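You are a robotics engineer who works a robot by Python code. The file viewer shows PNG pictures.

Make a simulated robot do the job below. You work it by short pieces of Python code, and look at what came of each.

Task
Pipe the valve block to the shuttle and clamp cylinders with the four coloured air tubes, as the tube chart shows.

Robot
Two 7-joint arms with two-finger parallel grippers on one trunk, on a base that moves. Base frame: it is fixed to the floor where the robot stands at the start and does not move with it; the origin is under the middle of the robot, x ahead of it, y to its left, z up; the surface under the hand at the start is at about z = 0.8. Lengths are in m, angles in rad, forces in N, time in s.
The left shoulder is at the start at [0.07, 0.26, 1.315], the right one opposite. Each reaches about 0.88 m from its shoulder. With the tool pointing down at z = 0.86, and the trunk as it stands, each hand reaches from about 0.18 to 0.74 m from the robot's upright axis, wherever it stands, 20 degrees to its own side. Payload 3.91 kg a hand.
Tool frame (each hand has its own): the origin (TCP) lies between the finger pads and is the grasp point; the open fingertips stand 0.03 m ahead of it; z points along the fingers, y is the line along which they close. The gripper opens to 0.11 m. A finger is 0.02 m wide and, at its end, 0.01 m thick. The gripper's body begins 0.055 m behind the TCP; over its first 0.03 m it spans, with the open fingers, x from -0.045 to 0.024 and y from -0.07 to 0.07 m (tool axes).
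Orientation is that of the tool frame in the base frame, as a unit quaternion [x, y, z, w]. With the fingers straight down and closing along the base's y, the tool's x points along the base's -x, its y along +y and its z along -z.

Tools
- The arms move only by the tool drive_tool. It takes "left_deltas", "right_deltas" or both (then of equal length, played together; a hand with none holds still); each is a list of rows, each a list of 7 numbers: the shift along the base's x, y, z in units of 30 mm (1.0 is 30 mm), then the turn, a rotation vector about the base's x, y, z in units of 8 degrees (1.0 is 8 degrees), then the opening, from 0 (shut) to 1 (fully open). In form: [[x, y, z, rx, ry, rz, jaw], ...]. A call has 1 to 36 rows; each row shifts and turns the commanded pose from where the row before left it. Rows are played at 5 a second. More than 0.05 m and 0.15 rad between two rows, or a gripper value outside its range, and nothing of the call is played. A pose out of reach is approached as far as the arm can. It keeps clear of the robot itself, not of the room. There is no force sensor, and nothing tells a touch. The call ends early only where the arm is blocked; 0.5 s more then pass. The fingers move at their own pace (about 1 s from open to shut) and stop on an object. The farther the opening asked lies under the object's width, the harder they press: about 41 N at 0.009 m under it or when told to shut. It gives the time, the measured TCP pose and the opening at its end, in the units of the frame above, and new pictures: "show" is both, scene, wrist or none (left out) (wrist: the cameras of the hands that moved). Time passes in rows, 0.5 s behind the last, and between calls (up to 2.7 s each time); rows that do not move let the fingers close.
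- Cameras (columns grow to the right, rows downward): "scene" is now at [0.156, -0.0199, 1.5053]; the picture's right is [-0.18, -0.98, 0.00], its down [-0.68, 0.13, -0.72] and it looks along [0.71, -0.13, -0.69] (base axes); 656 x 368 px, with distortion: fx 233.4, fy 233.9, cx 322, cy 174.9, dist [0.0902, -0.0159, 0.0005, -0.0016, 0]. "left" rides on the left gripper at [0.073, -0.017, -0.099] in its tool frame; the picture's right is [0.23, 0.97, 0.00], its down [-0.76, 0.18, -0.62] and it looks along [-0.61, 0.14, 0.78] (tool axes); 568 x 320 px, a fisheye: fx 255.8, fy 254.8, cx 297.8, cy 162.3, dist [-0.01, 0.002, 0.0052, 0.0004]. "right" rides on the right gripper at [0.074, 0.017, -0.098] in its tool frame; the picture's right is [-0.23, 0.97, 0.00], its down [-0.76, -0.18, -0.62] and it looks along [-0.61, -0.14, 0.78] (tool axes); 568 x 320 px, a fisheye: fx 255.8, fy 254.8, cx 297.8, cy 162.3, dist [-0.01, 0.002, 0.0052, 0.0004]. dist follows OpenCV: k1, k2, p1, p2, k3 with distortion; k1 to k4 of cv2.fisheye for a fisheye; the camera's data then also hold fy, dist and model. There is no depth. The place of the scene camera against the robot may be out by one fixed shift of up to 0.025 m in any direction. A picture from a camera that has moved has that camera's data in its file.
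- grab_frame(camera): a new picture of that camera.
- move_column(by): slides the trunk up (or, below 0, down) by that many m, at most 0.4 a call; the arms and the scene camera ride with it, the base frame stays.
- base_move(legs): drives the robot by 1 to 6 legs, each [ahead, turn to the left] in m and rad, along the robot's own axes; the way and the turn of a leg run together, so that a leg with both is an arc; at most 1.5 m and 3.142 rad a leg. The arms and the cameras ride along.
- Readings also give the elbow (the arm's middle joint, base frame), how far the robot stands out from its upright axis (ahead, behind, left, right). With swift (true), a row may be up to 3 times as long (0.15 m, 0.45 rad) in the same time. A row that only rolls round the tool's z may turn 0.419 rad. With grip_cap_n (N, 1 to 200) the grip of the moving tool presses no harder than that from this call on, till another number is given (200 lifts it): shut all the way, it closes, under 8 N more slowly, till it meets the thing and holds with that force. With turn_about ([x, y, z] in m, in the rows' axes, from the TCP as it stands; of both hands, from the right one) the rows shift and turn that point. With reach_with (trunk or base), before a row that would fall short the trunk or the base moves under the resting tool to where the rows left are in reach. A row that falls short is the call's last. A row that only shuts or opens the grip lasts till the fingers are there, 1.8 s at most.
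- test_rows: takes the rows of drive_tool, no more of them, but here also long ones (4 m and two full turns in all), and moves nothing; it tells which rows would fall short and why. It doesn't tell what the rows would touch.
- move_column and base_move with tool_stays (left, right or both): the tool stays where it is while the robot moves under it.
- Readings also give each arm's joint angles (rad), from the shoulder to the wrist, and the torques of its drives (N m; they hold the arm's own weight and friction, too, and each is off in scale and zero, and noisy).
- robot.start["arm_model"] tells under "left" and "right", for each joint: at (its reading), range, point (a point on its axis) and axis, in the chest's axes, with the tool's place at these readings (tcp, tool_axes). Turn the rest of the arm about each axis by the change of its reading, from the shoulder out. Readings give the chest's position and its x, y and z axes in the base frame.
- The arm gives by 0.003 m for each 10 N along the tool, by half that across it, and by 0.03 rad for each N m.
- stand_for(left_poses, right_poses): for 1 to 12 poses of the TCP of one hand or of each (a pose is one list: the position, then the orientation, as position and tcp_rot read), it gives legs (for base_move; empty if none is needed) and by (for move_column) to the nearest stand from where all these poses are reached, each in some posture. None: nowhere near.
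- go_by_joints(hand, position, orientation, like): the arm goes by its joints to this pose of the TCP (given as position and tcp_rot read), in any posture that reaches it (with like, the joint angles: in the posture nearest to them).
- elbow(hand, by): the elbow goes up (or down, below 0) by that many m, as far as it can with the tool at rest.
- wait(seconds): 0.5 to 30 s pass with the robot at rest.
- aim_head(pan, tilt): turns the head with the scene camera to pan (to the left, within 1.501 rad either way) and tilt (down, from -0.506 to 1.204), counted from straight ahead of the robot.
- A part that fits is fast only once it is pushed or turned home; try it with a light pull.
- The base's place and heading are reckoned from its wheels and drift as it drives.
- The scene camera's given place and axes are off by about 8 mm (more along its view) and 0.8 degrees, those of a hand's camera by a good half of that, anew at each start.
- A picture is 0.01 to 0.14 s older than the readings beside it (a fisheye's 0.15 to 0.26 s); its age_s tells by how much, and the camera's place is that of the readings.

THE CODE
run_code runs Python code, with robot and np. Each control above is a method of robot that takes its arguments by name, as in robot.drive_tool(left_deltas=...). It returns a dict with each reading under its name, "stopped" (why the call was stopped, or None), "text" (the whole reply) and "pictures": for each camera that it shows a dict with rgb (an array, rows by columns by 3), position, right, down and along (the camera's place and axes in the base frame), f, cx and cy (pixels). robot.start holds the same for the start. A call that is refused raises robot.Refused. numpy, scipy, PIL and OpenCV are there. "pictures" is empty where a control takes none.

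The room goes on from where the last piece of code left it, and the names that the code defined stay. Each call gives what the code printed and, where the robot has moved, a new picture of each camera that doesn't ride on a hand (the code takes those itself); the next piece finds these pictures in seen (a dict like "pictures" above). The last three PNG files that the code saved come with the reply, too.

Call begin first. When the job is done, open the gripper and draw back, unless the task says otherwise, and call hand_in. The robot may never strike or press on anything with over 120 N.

Request:
begin()

```text
The code runs in /workdir/runs/start0.
time: 0.0
left_position: [0.4444, 0.3901, 1.1414]
left_tcp_rot: [0.0, 1.0, 0.0, 0.0]
left_width: 0.11
left_joint angles: [-0.702, 2.339, 0.557, 2.093, -1.028, 0.337, 2.656]
left_joint torques: [16.26, 7.16, 5.12, -2.5, -0.09, 0.03, -0.08]
left_elbow: [0.2668, 0.5217, 1.5073]
right_position: [0.4429, -0.4276, 1.1103]
right_tcp_rot: [0.0, 1.0, 0.0, 0.0]
right_width: 0.1102
right_joint angles: [-0.67, 2.372, 0.3, 2.054, -0.831, 0.302, 2.567]
right_joint torques: [16.67, 9.05, 5.93, -3.46, -0.06, -0.01, -0.03]
right_elbow: [0.2677, -0.5195, 1.5145]
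trunk travel left (down, up): [-0.825, 0.115]
robot x, y, heading: [-0.0011, 0.0008, 0.003]
stands out: [0.496, 0.284, 0.604, 0.6]
chest position: [-0.0002, -0.0009, 1.3142]
chest axes: [[1.0, 0.0, -0.0002], [0.0, 1.0, 0.0], [0.0002, 0.0, 1.0]]
head pan, tilt: [-0.185, 0.766]
at 0 s; pictures: scene
```

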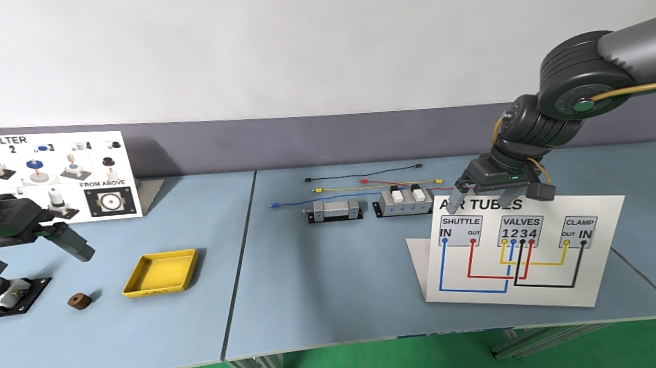

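```python
from PIL import Image
import cv2, json
print({k:v for k,v in robot.start.items() if k not in('pictures','text')})
def save(p,name,s=2):
    im=Image.fromarray(p['rgb']); im=im.resize((im.width*s,im.height*s),Image.LANCZOS); im.save(name)
for c in ['scene','left','right']:
    r=robot.grab_frame(camera=c)
    p=r['pictures'][c]
    print(c,{k:v for k,v in p.items() if k!='rgb'})
    save(p,c+'.png')
```

```text
{'stopped': None, 'time': 0.0, 'left_position': [0.4444, 0.3901, 1.1414], 'left_tcp_rot': [0.0, 1.0, 0.0, 0.0], 'left_width': 0.11, 'left_joint angles': [-0.702, 2.339, 0.557, 2.093, -1.028, 0.337, 2.656], 'left_joint torques': [16.26, 7.16, 5.12, -2.5, -0.09, 0.03, -0.08], 'left_elbow': [0.2668, 0.5217, 1.5073], 'right_position': [0.4429, -0.4276, 1.1103], 'right_tcp_rot': [0.0, 1.0, 0.0, 0.0], 'right_width': 0.1102, 'right_joint angles': [-0.67, 2.372, 0.3, 2.054, -0.831, 0.302, 2.567], 'right_joint torques': [16.67, 9.05, 5.93, -3.46, -0.06, -0.01, -0.03], 'right_elbow': [0.2677, -0.5195, 1.5145], 'trunk travel left (down, up)': [-0.825, 0.115], 'robot x, y, heading': [-0.0011, 0.0008, 0.003], 'stands out': [0.496, 0.284, 0.604, 0.6], 'chest position': [-0.0002, -0.0009, 1.3142], 'chest axes': [[1.0, 0.0, -0.0002], [0.0, 1.0, 0.0], [0.0002, 0.0, 1.0]], 'head pan, tilt': [-0.185, 0.766], 'arm_model': {'left': {'at': [-0.70232, 2.33874, 0.55711, 2.09335, -1.02713, 0.33685, 2.65691], 'range': [[-1.15192, 2.96706], [-0.40143, 2.56563], [-2.56563, 2.56563], [0.03491, 2.51327], [-1.46608, 1.46608], [-2.00713, 2.00713], [-3.00197, 3.00197]], 'point': [[0.0698, 0.1878, 0.0001], [0.0698, 0.2602, 0.0001], [0.1207, 0.3418, 0.0603], [0.2673, 0.521, 0.1927], [0.4209, 0.3775, 0.0897], [0.4436, 0.3894, 0.0166], [0.4436, 0.3894, -0.0384]], 'axis': [[0.0, -1.0, 0.0],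 [0.7634, 0.0, -0.6459], [-0.4486, -0.7194, -0.5303], [0.0092, 0.5896, -0.8077], [-0.8348, -0.4401, -0.3308], [-0.4664, 0.8846, 0.0], [-0.0003, -0.0002, 1.0]], 'slides': [False, False, False, False, False, False, False], 'tcp': [0.4437, 0.3895, -0.1734], 'tool_axes': [[-1.0, -0.0006, -0.0003], [-0.0006, 1.0, 0.0002], [0.0003, 0.0002, -1.0]]}, 'right': {'at': [-0.66986, 2.37155, 0.30002, 2.05355, -0.83025, 0.30247, 2.5679], 'range': [[-1.15192, 2.96706], [-0.40143, 2.56563], [-2.56563, 2.56563], [0.03491, 2.51327], [-1.46608, 1.46608], [-2.00713, 2.00713], [-3.00197, 3.00197]], 'point': [[0.0698, -0.1878, 0.0001], [0.0698, -0.2601, 0.0001], [0.1204, -0.3392, 0.064], [0.2656, -0.517, 0.1997], [0.4227, -0.4144, 0.0595], [0.4421, -0.4269, -0.0145], [0.4421, -0.4269, -0.0695]], 'axis': [[0.0, -1.0, 0.0], [-0.784, 0.0, 0.6207], [0.4457, -0.6961, 0.5629], [0.1811, 0.6859, 0.7048], [0.8017, -0.5181, 0.2981], [0.5426, 0.84, 0.0003], [0.0003, 0.0002, -1.0]], 'slides': [False, False, False, False, False, False, False], 'tcp': [0.4421, -0.4269, -0.2045], 'tool_axes': [[-1.0, -0.0001, -0.0003], [-0.0001, 1.0, 0.0002], [0.0003, 0.0002, -1.0]]}}}
scene {'position': array([ 0.156 , -0.0199,  1.5053]), 'right': array([-0.1847, -0.9828,  0.    ]), 'down': array([-0.6822,  0.1282, -0.7199]), 'along': array([ 0.7075, -0.133 , -0.6941]), 'f': 233.4, 'cx': 322.0, 'cy': 174.9, 'fy': 233.9, 'dist': array([ 0.0902, -0.0159,  0.0005, -0.0016,  0.    ]), 'model': 'radial', 'age_s': 0.1}
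left {'position': array([0.3707, 0.3718, 1.2397]), 'right': array([-0.2272,  0.9738,  0.0016]), 'down': array([0.7624, 0.1768, 0.6225]), 'along': array([ 0.6059,  0.1426, -0.7826]), 'f': 255.8, 'cx': 297.8, 'cy': 162.3, 'fy': 254.8, 'dist': array([-0.01  ,  0.002 ,  0.0052,  0.0004]), 'model': 'fisheye', 'age_s': 0.209}
right {'position': array([ 0.3676, -0.4081,  1.2091]), 'right': array([2.259e-01, 9.742e-01, 4.000e-04]), 'down': array([ 0.7617, -0.1769,  0.6233]), 'along': array([ 0.6072, -0.1405, -0.782 ]), 'f': 255.8, 'cx': 297.8, 'cy': 162.3, 'fy': 254.8, 'dist': array([-0.01  ,  0.002 ,  0.0052,  0.0004]), 'model': 'fisheye', 'age_s': 0.202}
at 0 s; pictures: scene.png, left.png, right.png
```

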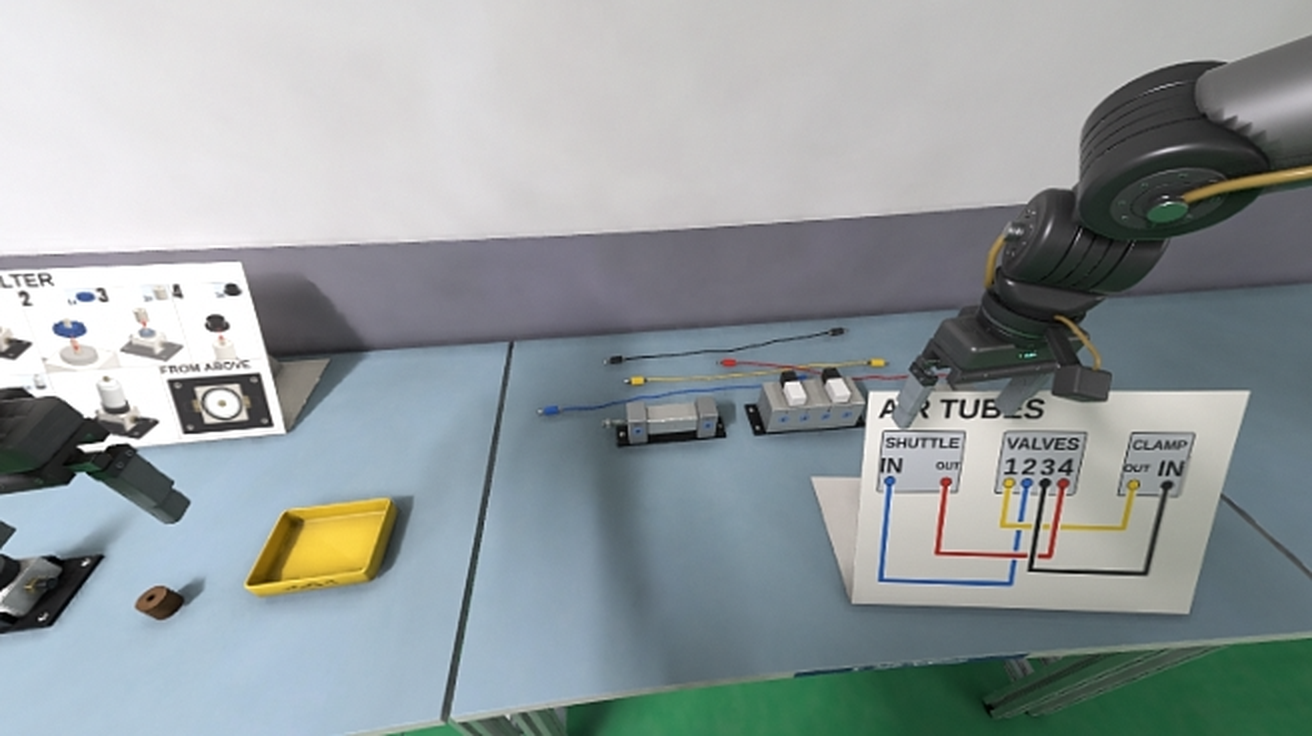

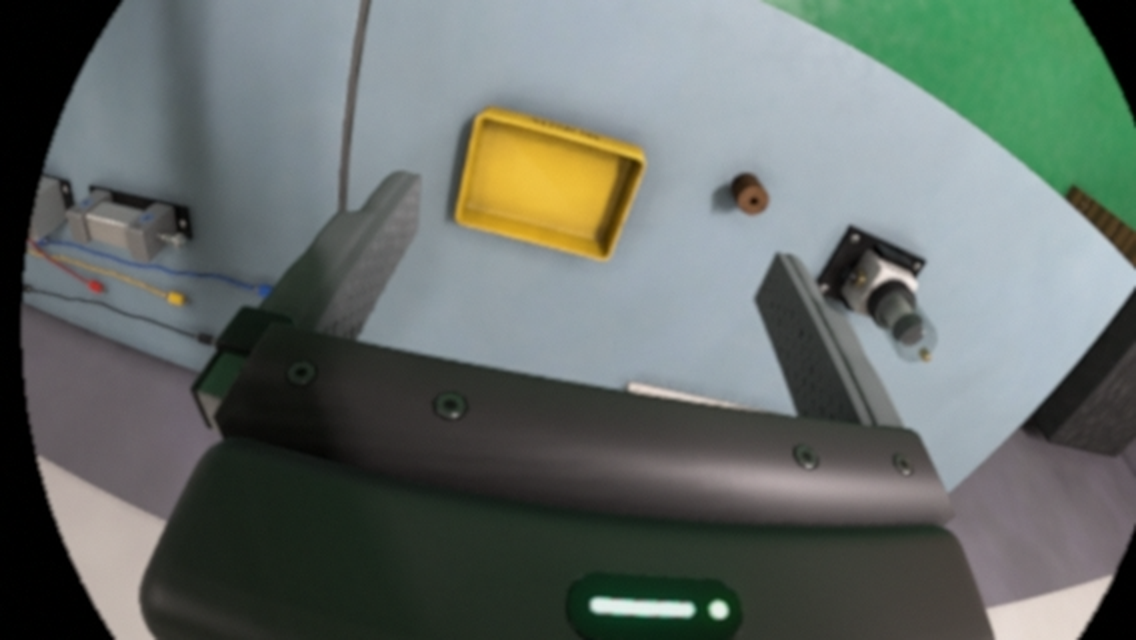

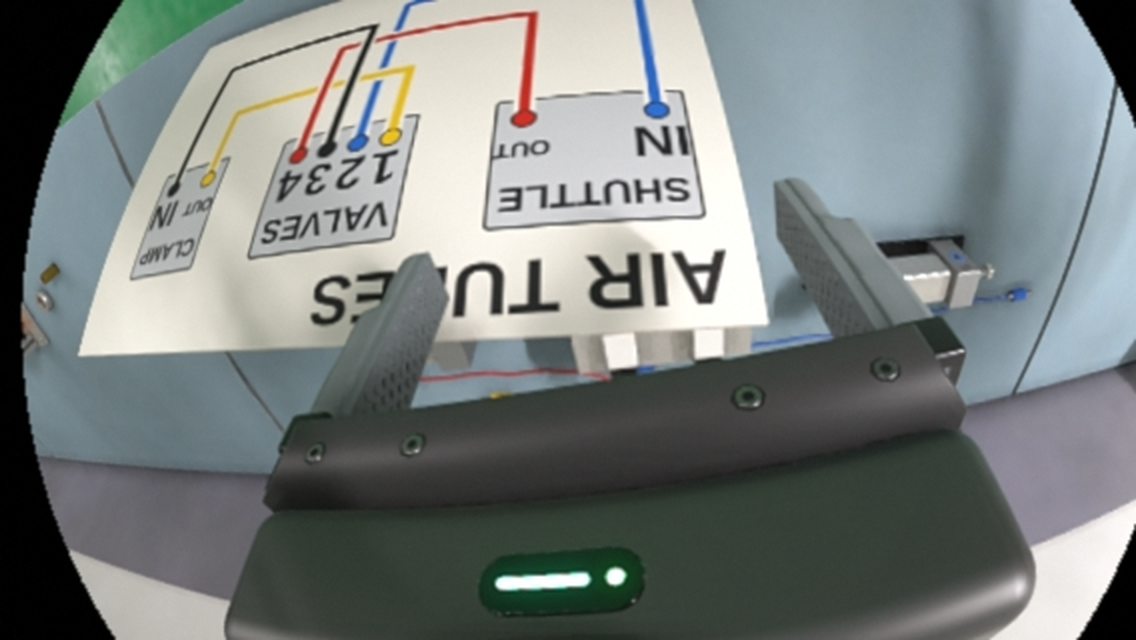

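```python
from scipy.spatial.transform import Rotation as Rot
def ray(p,u,v):
    K=np.array([[p['f'],0,p['cx']],[0,p.get('fy',p['f']),p['cy']],[0,0,1.]])
    pt=np.array([[[u,v]]],float)
    if p['model']=='fisheye':
        x=(u-p['cx'])/p['f']; y=(v-p['cy'])/p['fy']; rd=np.hypot(x,y); k=p['dist']; th=rd
        for i in range(20):
            f=th*(1+k[0]*th**2+k[1]*th**4+k[2]*th**6+k[3]*th**8)-rd
            df=1+3*k[0]*th**2+5*k[1]*th**4+7*k[2]*th**6+9*k[3]*th**8
            th-=f/df
        s=np.sin(th)/rd if rd>1e-9 else 1
        d=np.array([x*s,y*s,np.cos(th)])
    else:
        x,y=cv2.undistortPointsIter(pt,K,np.array(p['dist'],float),None,None,(3,100,1e-9))[0,0]
        d=np.array([x,y,1.])
    d=d[0]*p['right']+d[1]*p['down']+d[2]*p['along']
    return np.array(p['position']),d/np.linalg.norm(d)
def onz(p,u,v,z=0.8):
    o,d=ray(p,u,v); return o+d*(z-o[2])/d[2]
def proj(p,X):
    X=np.atleast_2d(np.array(X,float))-p['position']
    c=np.stack([X@p['right'],X@p['down'],X@p['along']],1)
    k=p['dist']
    if p['model']=='fisheye':
        r=np.hypot(c[:,0],c[:,1]); th=np.arctan2(r,c[:,2])
        rd=th*(1+k[0]*th**2+k[1]*th**4+k[2]*th**6+k[3]*th**8)
        x=c[:,0]/np.maximum(r,1e-12)*rd; y=c[:,1]/np.maximum(r,1e-12)*rd
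    else:
        a=c[:,0]/c[:,2]; b=c[:,1]/c[:,2]; r2=a*a+b*b; f=1+k[0]*r2+k[1]*r2**2+k[4]*r2**3
        x=a*f+2*k[2]*a*b+k[3]*(r2+2*a*a); y=b*f+k[2]*(r2+2*b*b)+2*k[3]*a*b
    return np.stack([x*p['f']+p['cx'],y*p['fy']+p['cy']],1)
def tri(obs):
    A=np.zeros((3,3));b=np.zeros(3);rs=[]
    for p,u,v in obs:
        o,d=ray(p,u,v);M=np.eye(3)-np.outer(d,d);A+=M;b+=M@o;rs.append((o,M))
    X=np.linalg.solve(A,b)
    return X,[round(float(np.linalg.norm(M@(X-o))),4) for o,M in rs]
def crop(p,box,name,s=6,grid=True):
    from PIL import ImageDraw
    im=Image.fromarray(p['rgb']).crop(box); im=im.resize((im.width*s,im.height*s),Image.BICUBIC)
    if grid:
        d=ImageDraw.Draw(im)
        st=10 if s>=6 else 20
        for x in range((box[0]//st+1)*st,box[2],st):
            X=(x-box[0]+.5)*s; d.line([(X,0),(X,8)],fill=(255,0,255)); d.text((X+2,8),str(x),fill=(255,0,255))
        for y in range((box[1]//st+1)*st,box[3],st):
            Y=(y-box[1]+.5)*s; d.line([(0,Y),(8,Y)],fill=(255,0,255)); d.text((10,Y-5),str(y),fill=(255,0,255))
    im.save(name)
np.set_printoptions(precision=4,suppress=True)
S0=robot.grab_frame(camera='scene')['pictures']['scene']
L0=robot.grab_frame(camera='left')['pictures']['left']
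R0=robot.grab_frame(camera='right')['pictures']['right']
crop(S0,(255,150,475,240),'a.png',6)
for n,u,v in [('shuttle FL',308,223),('shuttle FR',363,218),('valve FL',377,217),('chart BL',426,302),('chart BR',595,306),('chart back',405,239),('blue',274,205),('black',307,180),('black2',419,166),('yel',318,190),('yel2',439,181),('red',364,181),('edge',226,360),('edge2',656,316),('back',256,170),('back2',656,142)]:
    print(n,onz(S0,u,v))
print(tri([(S0,433,196),(R0,383,161)]), tri([(S0,625,195),(R0,40,177)]))
```

```text
shuttle FL [ 0.6412 -0.0602  0.8   ]
shuttle FR [ 0.6258 -0.2601  0.8   ]
valve FL [ 0.621  -0.3115  0.8   ]
chart BL [ 0.3343 -0.3417  0.8   ]
chart BR [ 0.2621 -0.764   0.8   ]
chart back [ 0.5204 -0.3714  0.8   ]
blue [0.7463 0.0557 0.8   ]
black [ 0.856  -0.0866  0.8   ]
black2 [ 0.8511 -0.5921  0.8   ]
yel [ 0.7909 -0.1227  0.8   ]
yel2 [ 0.7492 -0.6271  0.8   ]
red [ 0.8057 -0.3228  0.8   ]
edge [0.31   0.1769 0.8   ]
edge2 [ 0.2209 -0.8859  0.8   ]
back [0.9593 0.1254 0.8   ]
back2 [ 0.8065 -1.692   0.8   ]
(array([ 0.4963, -0.3692,  1.0534]), [0.0048, 0.0048]) (array([ 0.4567, -0.9062,  0.9944]), [0.0044, 0.0044])
at 0 s; pictures: a.png
```

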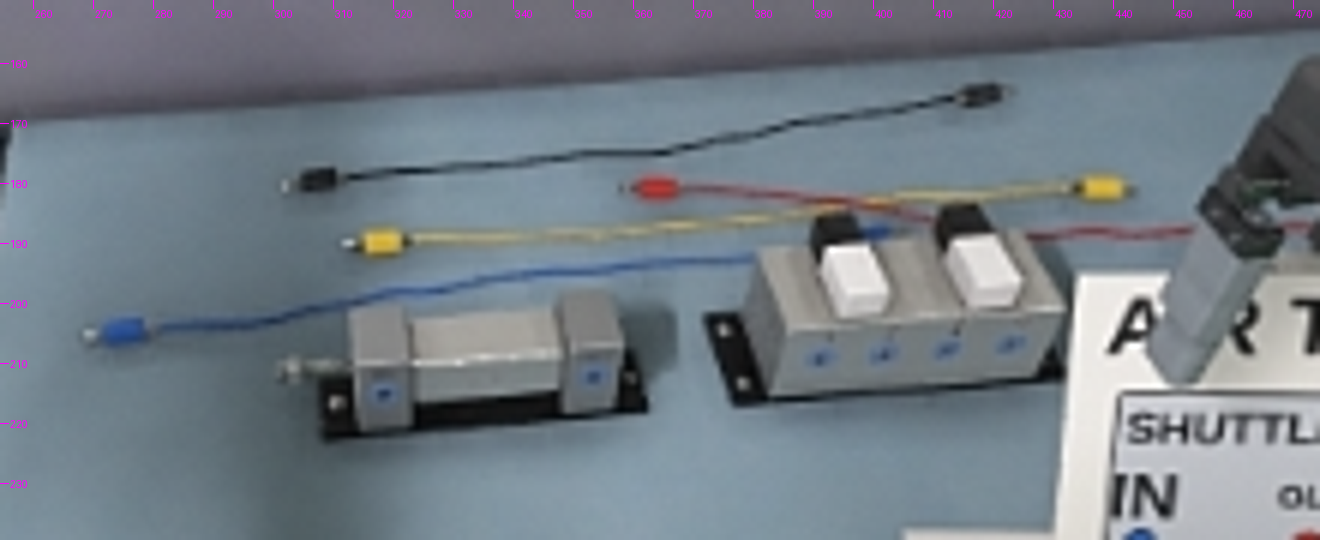

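```python
r=robot.aim_head(pan=0,tilt=1.2); S1=r['pictures']['scene']; save(S1,'a.png')
r=robot.aim_head(pan=-0.9,tilt=0.8); S2=r['pictures']['scene']; save(S2,'b.png')
r=robot.aim_head(pan=-0.45,tilt=0.75); S3=r['pictures']['scene']; save(S3,'c.png')
print(r['text'])
```

```text
time: 4.2
left_position: [0.4444, 0.3901, 1.1414]
left_tcp_rot: [0.0, 1.0, 0.0, 0.0]
left_width: 0.11
left_joint angles: [-0.702, 2.339, 0.557, 2.093, -1.028, 0.337, 2.656]
left_joint torques: [16.41, 7.15, 5.08, -2.3, -0.07, 0.04, 0.03]
left_elbow: [0.2668, 0.5217, 1.5073]
right_position: [0.4429, -0.4276, 1.1103]
right_tcp_rot: [0.0, 1.0, 0.0, 0.0]
right_width: 0.1102
right_joint angles: [-0.67, 2.372, 0.3, 2.054, -0.831, 0.302, 2.567]
right_joint torques: [16.55, 8.95, 5.49, -2.85, 0.05, 0.0, 0.06]
right_elbow: [0.2677, -0.5195, 1.5145]
trunk travel left (down, up): [-0.825, 0.115]
robot x, y, heading: [-0.0011, 0.0008, 0.003]
stands out: [0.496, 0.284, 0.604, 0.6]
chest position: [-0.0002, -0.001, 1.3142]
chest axes: [[1.0, 0.0, -0.0001], [0.0, 1.0, 0.0001], [0.0001, -0.0001, 1.0]]
head pan, tilt: [-0.45, 0.75]
at 4 s; pictures: scene, a.png, b.png, c.png
```

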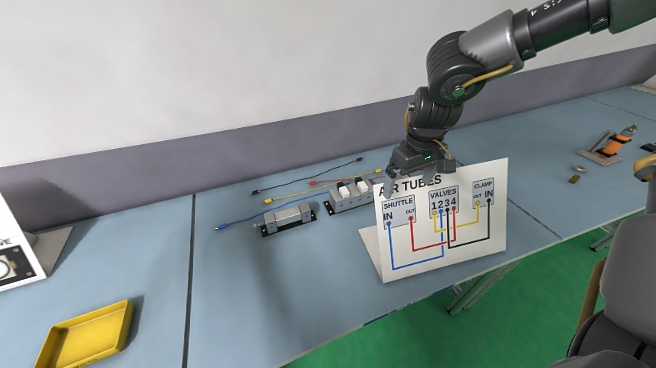

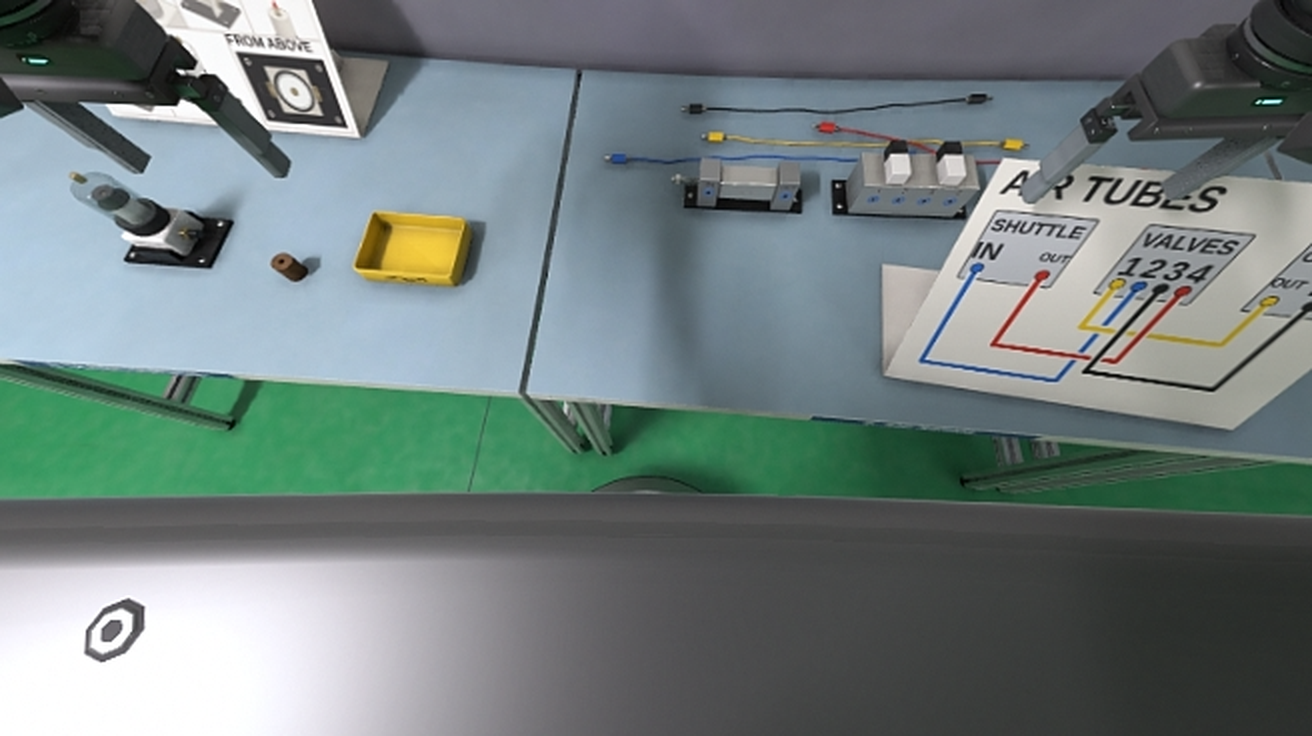

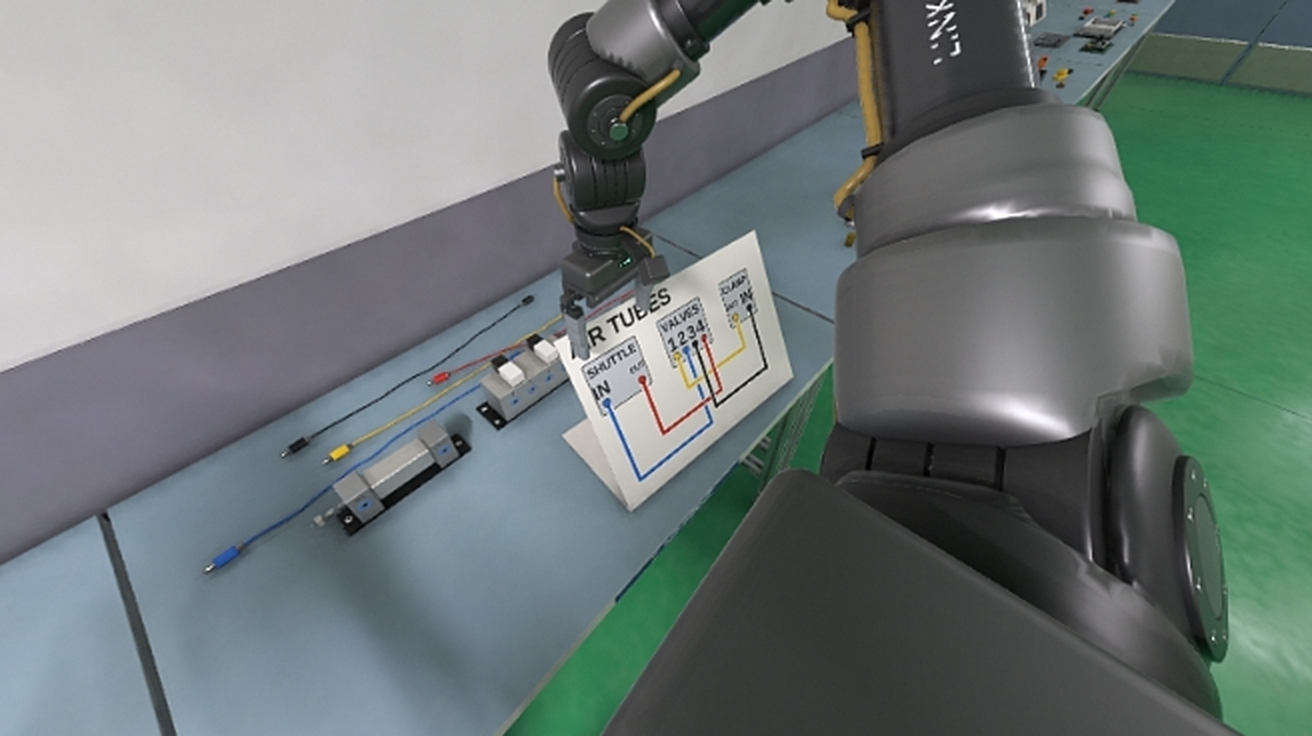

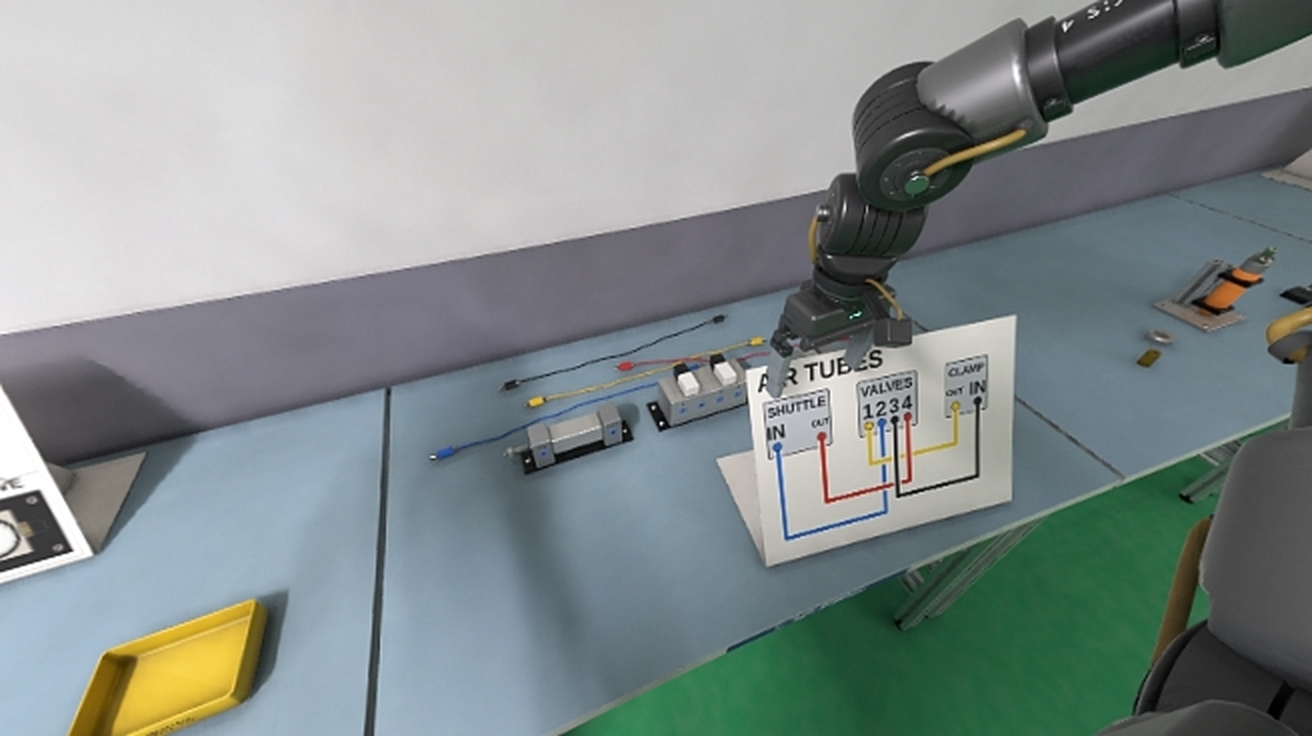

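```python
ST={'r':r}
def upd(r):
    if 'left_position' in r: ST['r']=r
    return r
def pose(h):
    r=ST['r']; return np.array(r[h+'_position']),Rot.from_quat(r[h+'_tcp_rot'])
JAW={'left':1.0,'right':1.0}
DOWN=Rot.from_quat([0,1,0,0])
def ori(yaw=0,pitch=0,roll=0):
    # yaw about base z; pitch>0: fingers lean forward (+x before yaw); roll>0: fingers lean to +y
    return Rot.from_euler('z',yaw,degrees=True)*Rot.from_euler('y',-pitch,degrees=True)*Rot.from_euler('x',roll,degrees=True)*DOWN
def rows_to(p0,R0,p1,R1,jaw,step=0.025,ang=0.12,n=None):
    dp=np.array(p1)-p0; rv=(R1*R0.inv()).as_rotvec()
    if n is None: n=max(1,int(np.ceil(max(np.linalg.norm(dp)/step,np.linalg.norm(rv)/ang))))
    return [list(map(float,list(dp/n/0.03)+list(rv/n/np.radians(8))+[jaw])) for i in range(n)]
def brief(h):
    r=ST['r']; p,R=pose(h)
    print(h,'t',r['time'],'p',p,'q',np.array(r[h+'_tcp_rot']),'w',r[h+'_width'],'stopped',r['stopped'])
def path_rows(h,wps,jaw=None,step=0.025,ang=0.12):
    p,R=pose(h); rows=[]
    if jaw is None: jaw=JAW[h]
    for w in wps:
        p1=p if w[0] is None else np.array(w[0],float); R1=R if w[1] is None else w[1]
        rows+=rows_to(p,R,p1,R1,jaw,step,ang); p,R=p1,R1
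    return rows
def path(h,wps,jaw=None,step=0.025,ang=0.12,quiet=False,**kw):
    rows=path_rows(h,wps,jaw,step,ang)
    if jaw is not None: JAW[h]=jaw
    for i in range(0,len(rows),36):
        r=upd(robot.drive_tool(**{h+'_deltas':rows[i:i+36]},**kw))
        if r['stopped']: print('STOP',r['stopped']); break
    if not quiet: brief(h)
    return r
def goto(h,p=None,R=None,**kw): return path(h,[(p,R)],**kw)
def test(h,wps):
    rows=path_rows(h,wps,step=0.045,ang=0.14)
    if len(rows)>36: rows=path_rows(h,wps,step=0.1,ang=0.3)
    r=robot.test_rows(**{h+'_deltas':rows}); print(r['text']); return r
def grab(c): return robot.grab_frame(camera=c)['pictures'][c]
def show(p,name,s=2,flip=False):
    im=Image.fromarray(p['rgb']); im=im.resize((im.width*s,im.height*s),Image.BICUBIC)
    if flip: im=im.rotate(180)
    im.save(name)
for n,u,v in [('base front',323,238),('leg',292,226),('leg2',304,227),('leg3',483,243),('leg4',116,214)]:
    print(n,onz(S1,u,v,0),onz(S1,u,v,0.25))
test('right',[([0.45,-0.43,1.2],None),([0.66,-0.5,1.2],ori(0,0))])
```

```text
base front [ 0.2792 -0.0061  0.    ] [ 0.2519 -0.005   0.25  ]
leg [0.3509 0.1854 0.    ] [0.3114 0.1538 0.25  ]
leg2 [0.3445 0.1112 0.    ] [0.3061 0.0922 0.25  ]
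leg3 [ 0.2636 -0.9417  0.    ] [ 0.239  -0.7811  0.25  ]
leg4 [0.4379 1.2339 0.    ] [0.3835 1.0235 0.25  ]
right hand would fall short: row 7, 8 (row 7: joint 2, 5 at its end (1 is at the shoulder); short by 0.004 m and 0.0 rad; another posture of the arm reaches the last pose; with reach_with the robot looks for a place from which the rows are in reach)
at 4 s; pictures: scene
```

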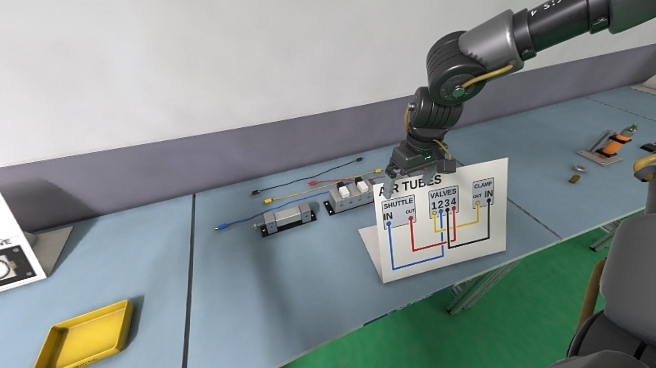

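```python
path('right',[([0.45,-0.43,1.18],None),([0.62,-0.52,1.18],ori(0,0))])
R1=grab('right'); show(R1,'a.png',2,True)
```

```text
right t 6.8 p [ 0.6154 -0.5192  1.1782] q [0.    1.    0.002 0.001] w 0.1102 stopped None
at 7 s; pictures: scene, a.png
```

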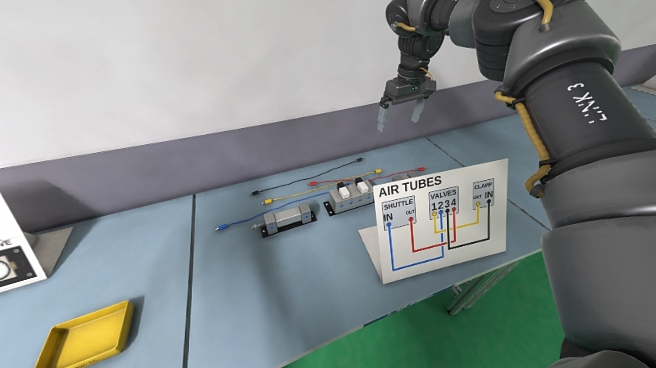

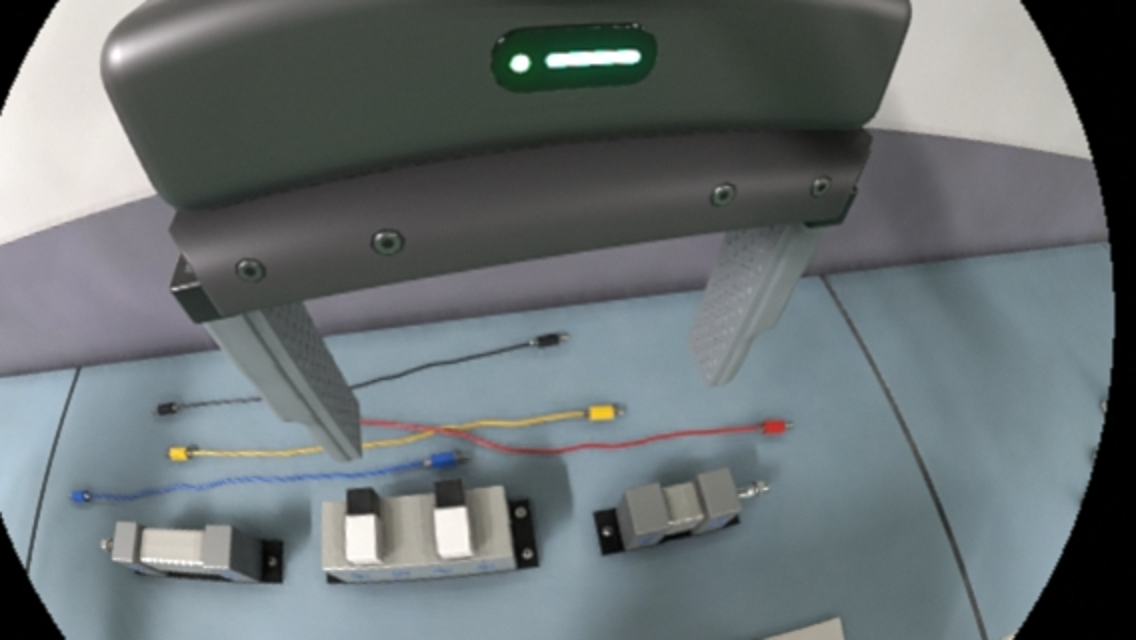

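```python
wps=[([0.45,0.35,1.12],ori(-70,0)),([0.45,0.33,1.1],ori(-135,25))]
t=test('left',wps)
```

```text
every row is in reach
at 7 s; pictures: scene
```

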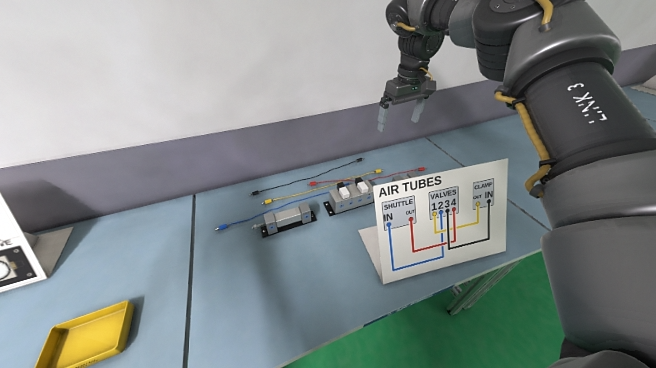

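```python
path('left',wps)
L1=grab('left'); show(L1,'a.png',2,True)
path('left',[([0.35,0.33,1.1],ori(-100,30))])
L2=grab('left'); show(L2,'b.png',2,True)
print(ST['r']['text'])
```

```text
left t 11.8 p [0.4501 0.3316 1.0996] q [ 0.902  0.374 -0.199  0.081] w 0.11 stopped None
left t 13.5 p [0.3503 0.3303 1.1002] q [ 0.738  0.622 -0.199  0.171] w 0.11 stopped None
time: 13.5
left_position: [0.3503, 0.3303, 1.1002]
left_tcp_rot: [0.738, 0.622, -0.199, 0.171]
left_width: 0.11
left_joint angles: [-0.712, 1.957, 0.515, 2.3, -0.796, 0.415, 0.897]
left_joint torques: [11.35, 9.66, 6.11, -0.61, 0.81, 0.38, -0.08]
left_elbow: [0.1933, 0.605, 1.4129]
right_position: [0.6121, -0.5181, 1.1812]
right_tcp_rot: [0.0, 1.0, 0.001, 0.001]
right_width: 0.1102
right_joint angles: [-1.133, 2.56, 0.766, 0.773, -1.457, 0.644, 1.649]
right_joint torques: [25.03, 4.05, 3.83, -3.96, 0.06, -0.18, 0.08]
right_elbow: [0.3768, -0.4493, 1.4361]
left joints allow a turn about the tool's z of: [3.84, -2.094]
trunk travel left (down, up): [-0.825, 0.115]
robot x, y, heading: [-0.0011, 0.0008, 0.003]
stands out: [0.659, 0.284, 0.686, 0.587]
chest position: [-0.0005, -0.0005, 1.3153]
chest axes: [[1.0, -0.0001, 0.0002], [0.0001, 1.0, -0.0004], [-0.0002, 0.0004, 1.0]]
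head pan, tilt: [-0.45, 0.75]
at 14 s; pictures: scene, a.png, b.png
```

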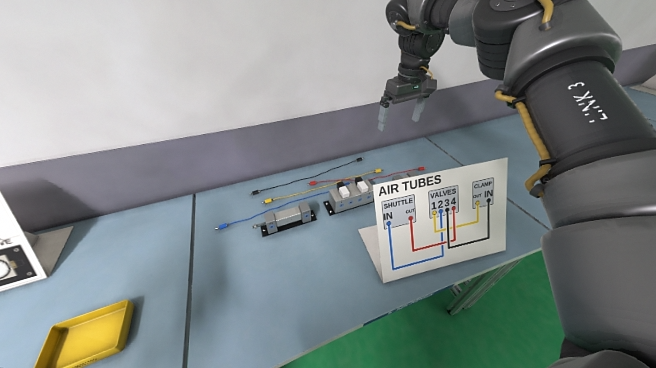

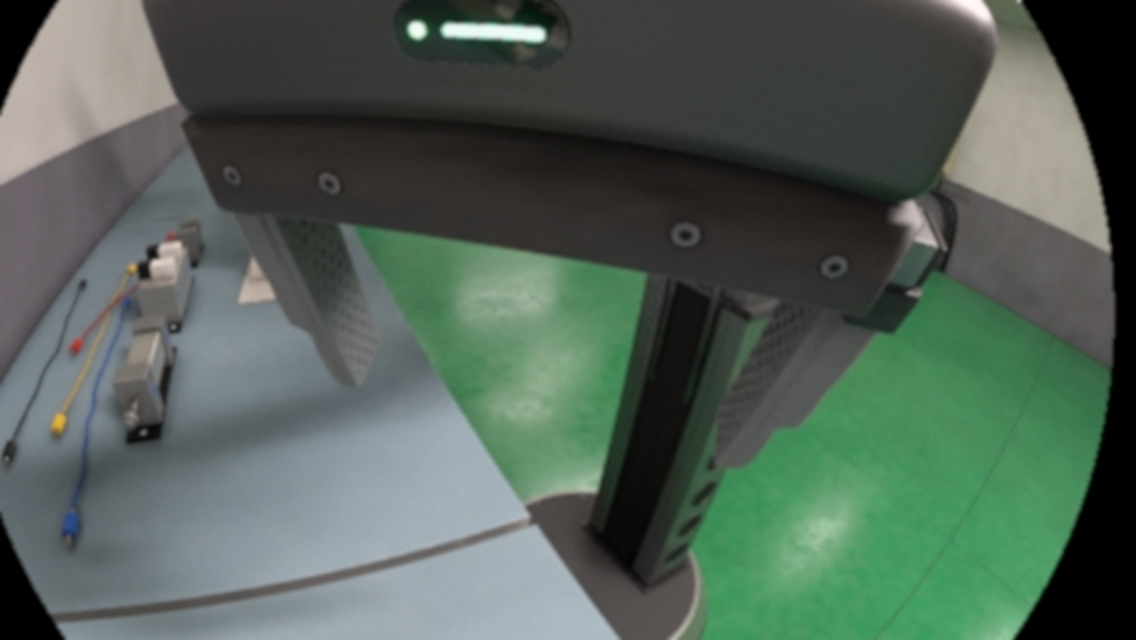

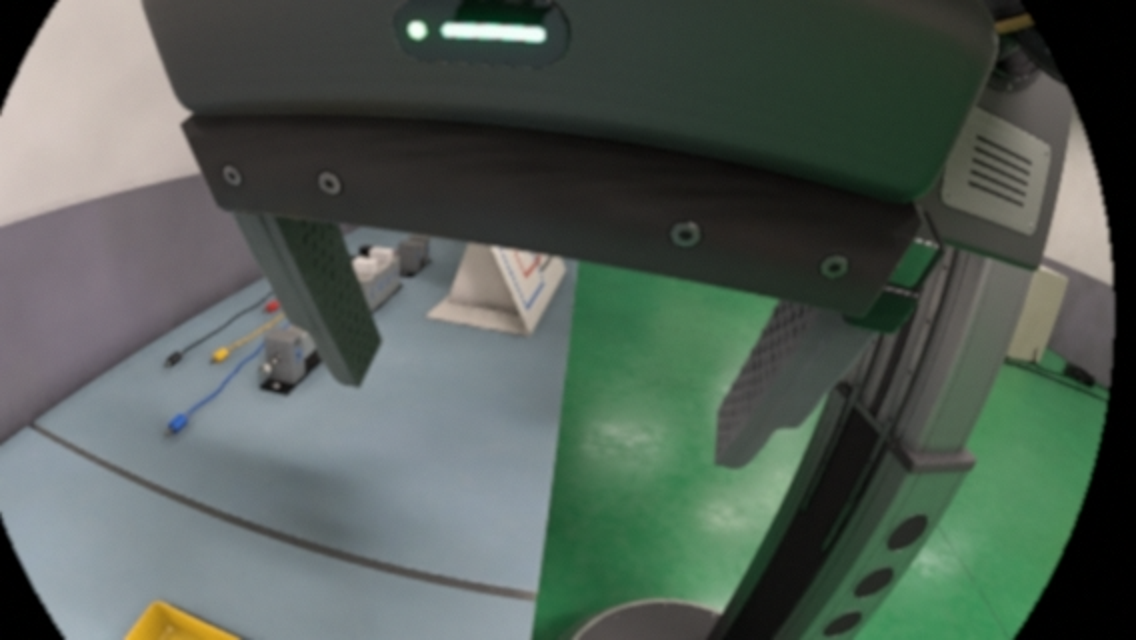

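```python
def fl(x,y,s=2): return (567.5-x/s,319.5-y/s)
print('col collar front-left',tri([(L1,*fl(750,320)),(L2,*fl(912,470))]))
print('col front top',tri([(L1,*fl(672,280)),(L2,*fl(842,385))]))
def ony(p,u,v,y):
    o,d=ray(p,u,v); return o+d*(y-o[1])/d[1]
for y in (0.08,0.15): print('chest low',ony(L2,*fl(925,240),y),ony(L2,*fl(1035,265),y))
print('column foot',onz(L1,*fl(590,527),0.25),onz(L1,*fl(647,585),0.25))
AM=robot.start['arm_model']
def fk(h,q):
    m=AM[h]; R=np.eye(3); t=np.zeros(3); pts=[]; axs=[]
    for i in range(7):
        a=np.array(m['axis'][i]); a=a/np.linalg.norm(a); p=np.array(m['point'][i])
        pts.append(R@p+t); axs.append(R@a)
        Ri=Rot.from_rotvec(a*(q[i]-m['at'][i])).as_matrix()
        t=R@(p-Ri@p)+t; R=R@Ri
    return R@np.array(m['tcp'])+t, R@np.array(m['tool_axes']).T, np.array(pts), np.array(axs)
for h in ('left','right'):
    p,R,pts,_=fk(h,ST['r'][h+'_joint angles']); print(p+ST['r']['chest position'],Rot.from_matrix(R).as_quat(),pose(h)[0])
# chart corners
print('chart TL',tri([(S0,433.5,195.5),(R0,383,161),(S1,501,79.5)]))
print('chart TR',tri([(S0,624.5,195),(R0,40,177),(S3,508,157.5)]))
print('chart BL',tri([(S0,426,301.5),(L2,*fl(527,335)),(S1,443,188)]))
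print('chart foot BL',tri([(S0,405,238.5),(L2,*fl(428,316)),(L1,*fl(238,302))]))
print('chart foot BR',onz(R1,*fl(840,618)))
```

```text
col collar front-left (array([-0.0465,  0.1125,  0.8932]), [0.0013, 0.0013])
col front top (array([0.0164, 0.0159, 0.928 ]), [0.0099, 0.0099])
chest low [0.0218 0.08   1.1161] [-0.1603  0.08    1.1238]
chest low [0.0857 0.15   1.1224] [-0.0613  0.15    1.1286]
column foot [-0.0621 -0.0969  0.25  ] [-0.0665  0.0992  0.25  ]
[0.3513 0.3292 1.1007] [ 0.7378  0.6225 -0.1979  0.1705] [0.3503 0.3303 1.1002]
[ 0.613  -0.5186  1.18  ] [-0.0007  1.      0.001   0.0007] [ 0.6121 -0.5181  1.1812]
chart TL (array([ 0.4916, -0.3706,  1.0598]), [0.0058, 0.0043, 0.0039])
chart TR (array([ 0.4492, -0.8787,  1.0044]), [0.0039, 0.0074, 0.0065])
chart BL (array([ 0.3468, -0.3566,  0.7885]), [0.011, 0.0142, 0.0079])
chart foot BL (array([ 0.5343, -0.3771,  0.7977]), [0.0098, 0.004, 0.006])
chart foot BR [ 0.4766 -0.785   0.8   ]
at 14 s; pictures: none, as the robot has not moved
```

```python
from scipy.optimize import least_squares
def chest():
    r=ST['r']; return np.array(r['chest position']),np.array(r['chest axes']).T
def ik_all(h,p,R,C,CR,n=25,seed=0,q0=None):
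    lo,hi=np.array(AM[h]['range']).T; rng=np.random.default_rng(seed)
    pc=CR.T@(np.array(p)-C); Rc=CR.T@R.as_matrix(); out=[]
    def f(q):
        a,b,_,_=fk(h,q); return np.r_[a-pc,0.2*Rot.from_matrix(b@Rc.T).as_rotvec()]
    for i in range(n):
        s=least_squares(f,rng.uniform(lo+.05,hi-.05) if q0 is None else np.clip(np.array(q0)+rng.normal(0,.3,7)*(i>0),lo+.03,hi-.03),bounds=(lo+.02,hi-.02),max_nfev=40)
        if s.cost<1e-8: out.append(s.x)
    return out
CH=np.array([[0.34,-0.345,0.8],[0.49,-0.37,1.06],[0.43,-0.79,1.06],[0.275,-0.765,0.8]])
def chart_pts():
    a=np.linspace(0,1,15)[:,None,None]; b=np.linspace(0,1,20)[None,:,None]
    return ((CH[0]*(1-a)+CH[1]*a)*(1-b)+(CH[3]*(1-a)+CH[2]*a)*b).reshape(-1,3)
def clear(h,q,C,CR):
    p,R,pts,_=fk(h,q); P=np.vstack([pts[1],pts[2],pts[3],pts[4],pts[5],p-0.06*R[:,2]])@CR.T+C
    cp=chart_pts(); d=9
    for a,b,rad in zip(P[:-1],P[1:],[.07,.07,.06,.06,.05]):
        t=np.clip((cp-a)@(b-a)/((b-a)@(b-a)),0,1); d=min(d,np.linalg.norm(cp-a-t[:,None]*(b-a),axis=1).min()-rad)
    return d
import time
CR=Rot.from_euler('z',-4.8,degrees=True).as_matrix()
for cz in (1.3,1.2):
  C=np.array([0.16,-0.37,cz]); print('cz',cz)
  for h,p,R in [('left',[0.746,0.056,.832],ori(-95)),('left',[0.856,-0.087,.832],ori(-95)),('right',[0.85,-0.59,.832],ori(85)),('right',[0.75,-0.44,.832],ori(85)),('right',[0.7,-0.85,.832],ori(85)),('left',[0.6,-0.09,.86],ori(175)),('left',[0.57,-0.44,.86],ori(175)),('right',[0.57,-0.4,.86],ori(175)),('right',[0.55,-0.72,.86],ori(175))]:
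    t0=time.time(); s=ik_all(h,p,R,C,CR,10); cl=[clear(h,q,C,CR) for q in s]
    print(h,p,len(s),np.round(sorted(cl),3), np.round(s[int(np.argmax(cl))],2) if s else None)
```

```text
cz 1.3
left [0.746, 0.056, 0.832] 2 [0.239 0.348] [ 1.25  0.79 -1.74  1.07 -1.11 -0.01  0.29]
left [0.856, -0.087, 0.832] 3 [0.204 0.209 0.248] [ 1.14  0.21 -0.35  0.06 -0.84 -1.01 -0.85]
right [0.85, -0.59, 0.832] 0 [] None
right [0.75, -0.44, 0.832] 1 [0.122] [ 1.45 -0.27 -2.54  0.83 -0.72  0.47  1.38]
right [0.7, -0.85, 0.832] 1 [0.11] [ 1.36  0.65 -2.    1.03 -1.    0.13  0.46]
left [0.6, -0.09, 0.86] 2 [0.241 0.241] [ 1.06  0.84 -1.48  1.92 -1.41 -0.41 -0.55]
left [0.57, -0.44, 0.86] 4 [-0.033  0.03   0.03   0.03 ] [ 1.2  -0.09 -1.69  1.45 -1.44 -0.36 -0.03]
right [0.57, -0.4, 0.86] 4 [0.024 0.024 0.024 0.024] [ 1.2  -0.01 -1.7   1.57 -1.44 -0.37  0.01]
right [0.55, -0.72, 0.86] 3 [0.049 0.049 0.049] [ 1.04  0.84 -1.44  1.91 -1.43 -0.42 -0.55]
cz 1.2
left [0.746, 0.056, 0.832] 0 [] None
left [0.856, -0.087, 0.832] 4 [0.192 0.209 0.215 0.244] [ 1.49  0.3  -2.    0.6  -1.24  0.32  0.36]
right [0.85, -0.59, 0.832] 1 [-0.011] [ 1.19 -0.05 -0.14  0.28 -0.83 -1.42 -0.65]
right [0.75, -0.44, 0.832] 1 [0.055] [ 1.54 -0.12 -2.    0.95 -1.2   0.21  1.12]
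right [0.7, -0.85, 0.832] 1 [0.056] [ 1.49  0.76 -1.82  1.21 -1.26  0.05  0.47]
left [0.6, -0.09, 0.86] 3 [0.241 0.241 0.241] [ 1.44  0.88 -1.69  2.14 -1.43 -0.18 -0.32]
left [0.57, -0.44, 0.86] 4 [0.03 0.03 0.03 0.03] [ 1.47 -0.09 -1.72  1.68 -1.45 -0.11  0.2 ]
right [0.57, -0.4, 0.86] 3 [0.024 0.024 0.024] [ 1.49 -0.02 -1.74  1.79 -1.42 -0.11  0.24]
right [0.55, -0.72, 0.86] 4 [0.049 0.049 0.049 0.049] [ 1.45  0.87 -1.69  2.13 -1.43 -0.18 -0.32]
at 14 s; pictures: none, as the robot has not moved
```

```python
path('left',[([0.4,0.3,1.15],ori(-100,0))])
w=[([0.5,-0.45,1.18],ori(0)),([0.4,-0.33,1.18],ori(90))]
test('right',w)
path('right',w)
r=upd(robot.move_column(by=0.08)); print(r['text'])
```

```text
left t 15.1 p [0.4008 0.2995 1.1497] q [ 0.766  0.643  0.002 -0.001] w 0.11 stopped None
every row is in reach
right t 19.5 p [ 0.4017 -0.3295  1.1805] q [ 0.708 -0.706  0.004 -0.001] w 0.1102 stopped None
time: 21.1
left_position: [0.4009, 0.2989, 1.2295]
left_tcp_rot: [0.766, 0.643, 0.002, -0.001]
left_width: 0.11
left_joint angles: [-0.733, 2.459, 0.744, 2.337, -0.993, 0.297, 1.299]
left_joint torques: [16.58, 3.78, 4.84, -2.19, -0.23, 0.11, -0.05]
left_elbow: [0.2924, 0.4818, 1.6076]
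right_position: [0.4003, -0.3282, 1.2604]
right_tcp_rot: [-0.707, 0.708, -0.002, 0.002]
right_width: 0.1102
right_joint angles: [-0.661, 2.356, 0.778, 2.307, -1.112, 0.387, 1.365]
right_joint torques: [15.56, 7.13, 6.45, -3.74, -0.1, 0.1, -0.03]
right_elbow: [0.2629, -0.5111, 1.6047]
trunk travel left (down, up): [-0.905, 0.035]
robot x, y, heading: [-0.0011, 0.0008, 0.003]
stands out: [0.472, 0.284, 0.563, 0.592]
chest position: [0.0012, -0.0009, 1.3943]
chest axes: [[1.0, 0.0, -0.0004], [0.0, 1.0, 0.0], [0.0004, 0.0, 1.0]]
head pan, tilt: [-0.45, 0.75]
at 21 s; pictures: scene
```

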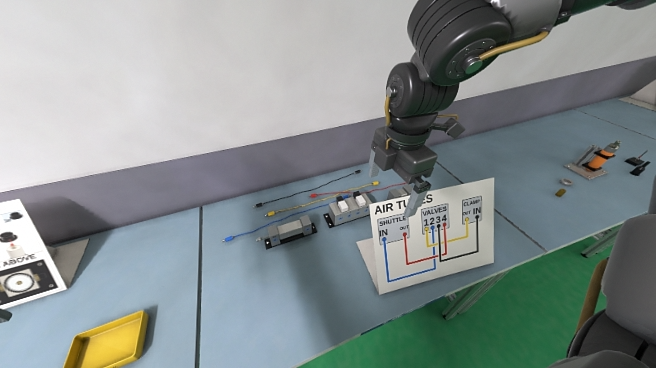

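```python
robot.aim_head(pan=0,tilt=0.85)
r=upd(robot.base_move(legs=[[-0.1,0],[0,-1.574],[0.345,0],[0,1.487]])); print(r['text'])
```

```text
time: 33.3
left_position: [0.3247, -0.0742, 1.2304]
left_tcp_rot: [0.792, 0.61, 0.001, -0.002]
left_width: 0.11
left_joint angles: [-0.733, 2.461, 0.742, 2.335, -0.991, 0.3, 1.299]
left_joint torques: [16.37, 4.01, 4.27, -2.29, -0.17, 0.02, -0.07]
left_elbow: [0.2331, 0.115, 1.6087]
right_position: [0.2738, -0.7002, 1.2598]
right_tcp_rot: [-0.676, 0.737, -0.001, 0.0]
right_width: 0.1102
right_joint angles: [-0.66, 2.36, 0.775, 2.304, -1.112, 0.394, 1.361]
right_joint torques: [14.37, 6.95, 6.57, -3.68, -0.02, 0.06, -0.03]
right_elbow: [0.119, -0.8682, 1.6053]
trunk travel left (down, up): [-0.904, 0.036]
robot x, y, heading: [-0.0989, -0.3405, -0.078]
stands out: [0.471, 0.284, 0.563, 0.591]
chest position: [-0.0969, -0.3398, 1.3942]
chest axes: [[0.9965, -0.0832, -0.0001], [0.0832, 0.9965, -0.0003], [0.0001, 0.0003, 1.0]]
head pan, tilt: [0.002, 0.85]
at 33 s; pictures: scene
```

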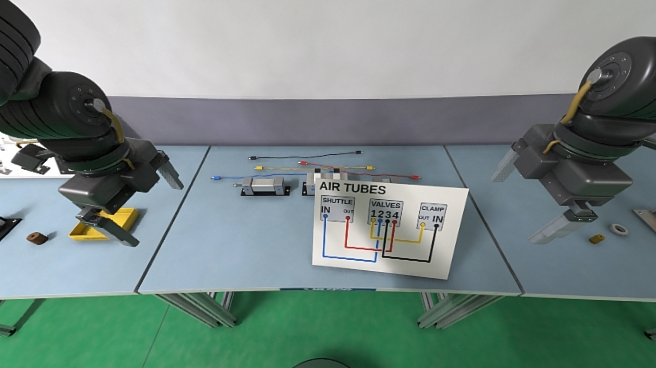

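```python
S4=r['pictures']['scene']
print(onz(S4,138,294),onz(S4,330,290),onz(S4,523,295))
r=upd(robot.base_move(legs=[[0.3,0]])); print(r['text'])
S5=r['pictures']['scene']; save(S5,'a.png')
```

```text
[0.314  0.1666 0.8   ] [ 0.2657 -0.3941  0.8   ] [ 0.2202 -0.9553  0.8   ]
time: 35.9
left_position: [0.6209, -0.0953, 1.2283]
left_tcp_rot: [0.791, 0.612, 0.0, -0.003]
left_width: 0.11
left_joint angles: [-0.733, 2.461, 0.742, 2.335, -0.991, 0.3, 1.299]
left_joint torques: [15.99, 4.31, 4.66, -2.55, -0.12, 0.11, -0.06]
left_elbow: [0.5254, 0.0971, 1.6071]
right_position: [0.5728, -0.7235, 1.26]
right_tcp_rot: [-0.678, 0.735, 0.0, 0.0]
right_width: 0.1102
right_joint angles: [-0.66, 2.36, 0.775, 2.304, -1.112, 0.394, 1.361]
right_joint torques: [14.91, 7.22, 5.77, -3.37, -0.11, 0.05, -0.15]
right_elbow: [0.4182, -0.8912, 1.6073]
trunk travel left (down, up): [-0.904, 0.036]
robot x, y, heading: [0.1973, -0.3623, -0.077]
stands out: [0.473, 0.284, 0.562, 0.592]
chest position: [0.199, -0.3635, 1.3927]
chest axes: [[0.9969, -0.0787, -0.0015], [0.0787, 0.9969, 0.0], [0.0014, -0.0001, 1.0]]
head pan, tilt: [0.002, 0.85]
at 36 s; pictures: scene, a.png
```

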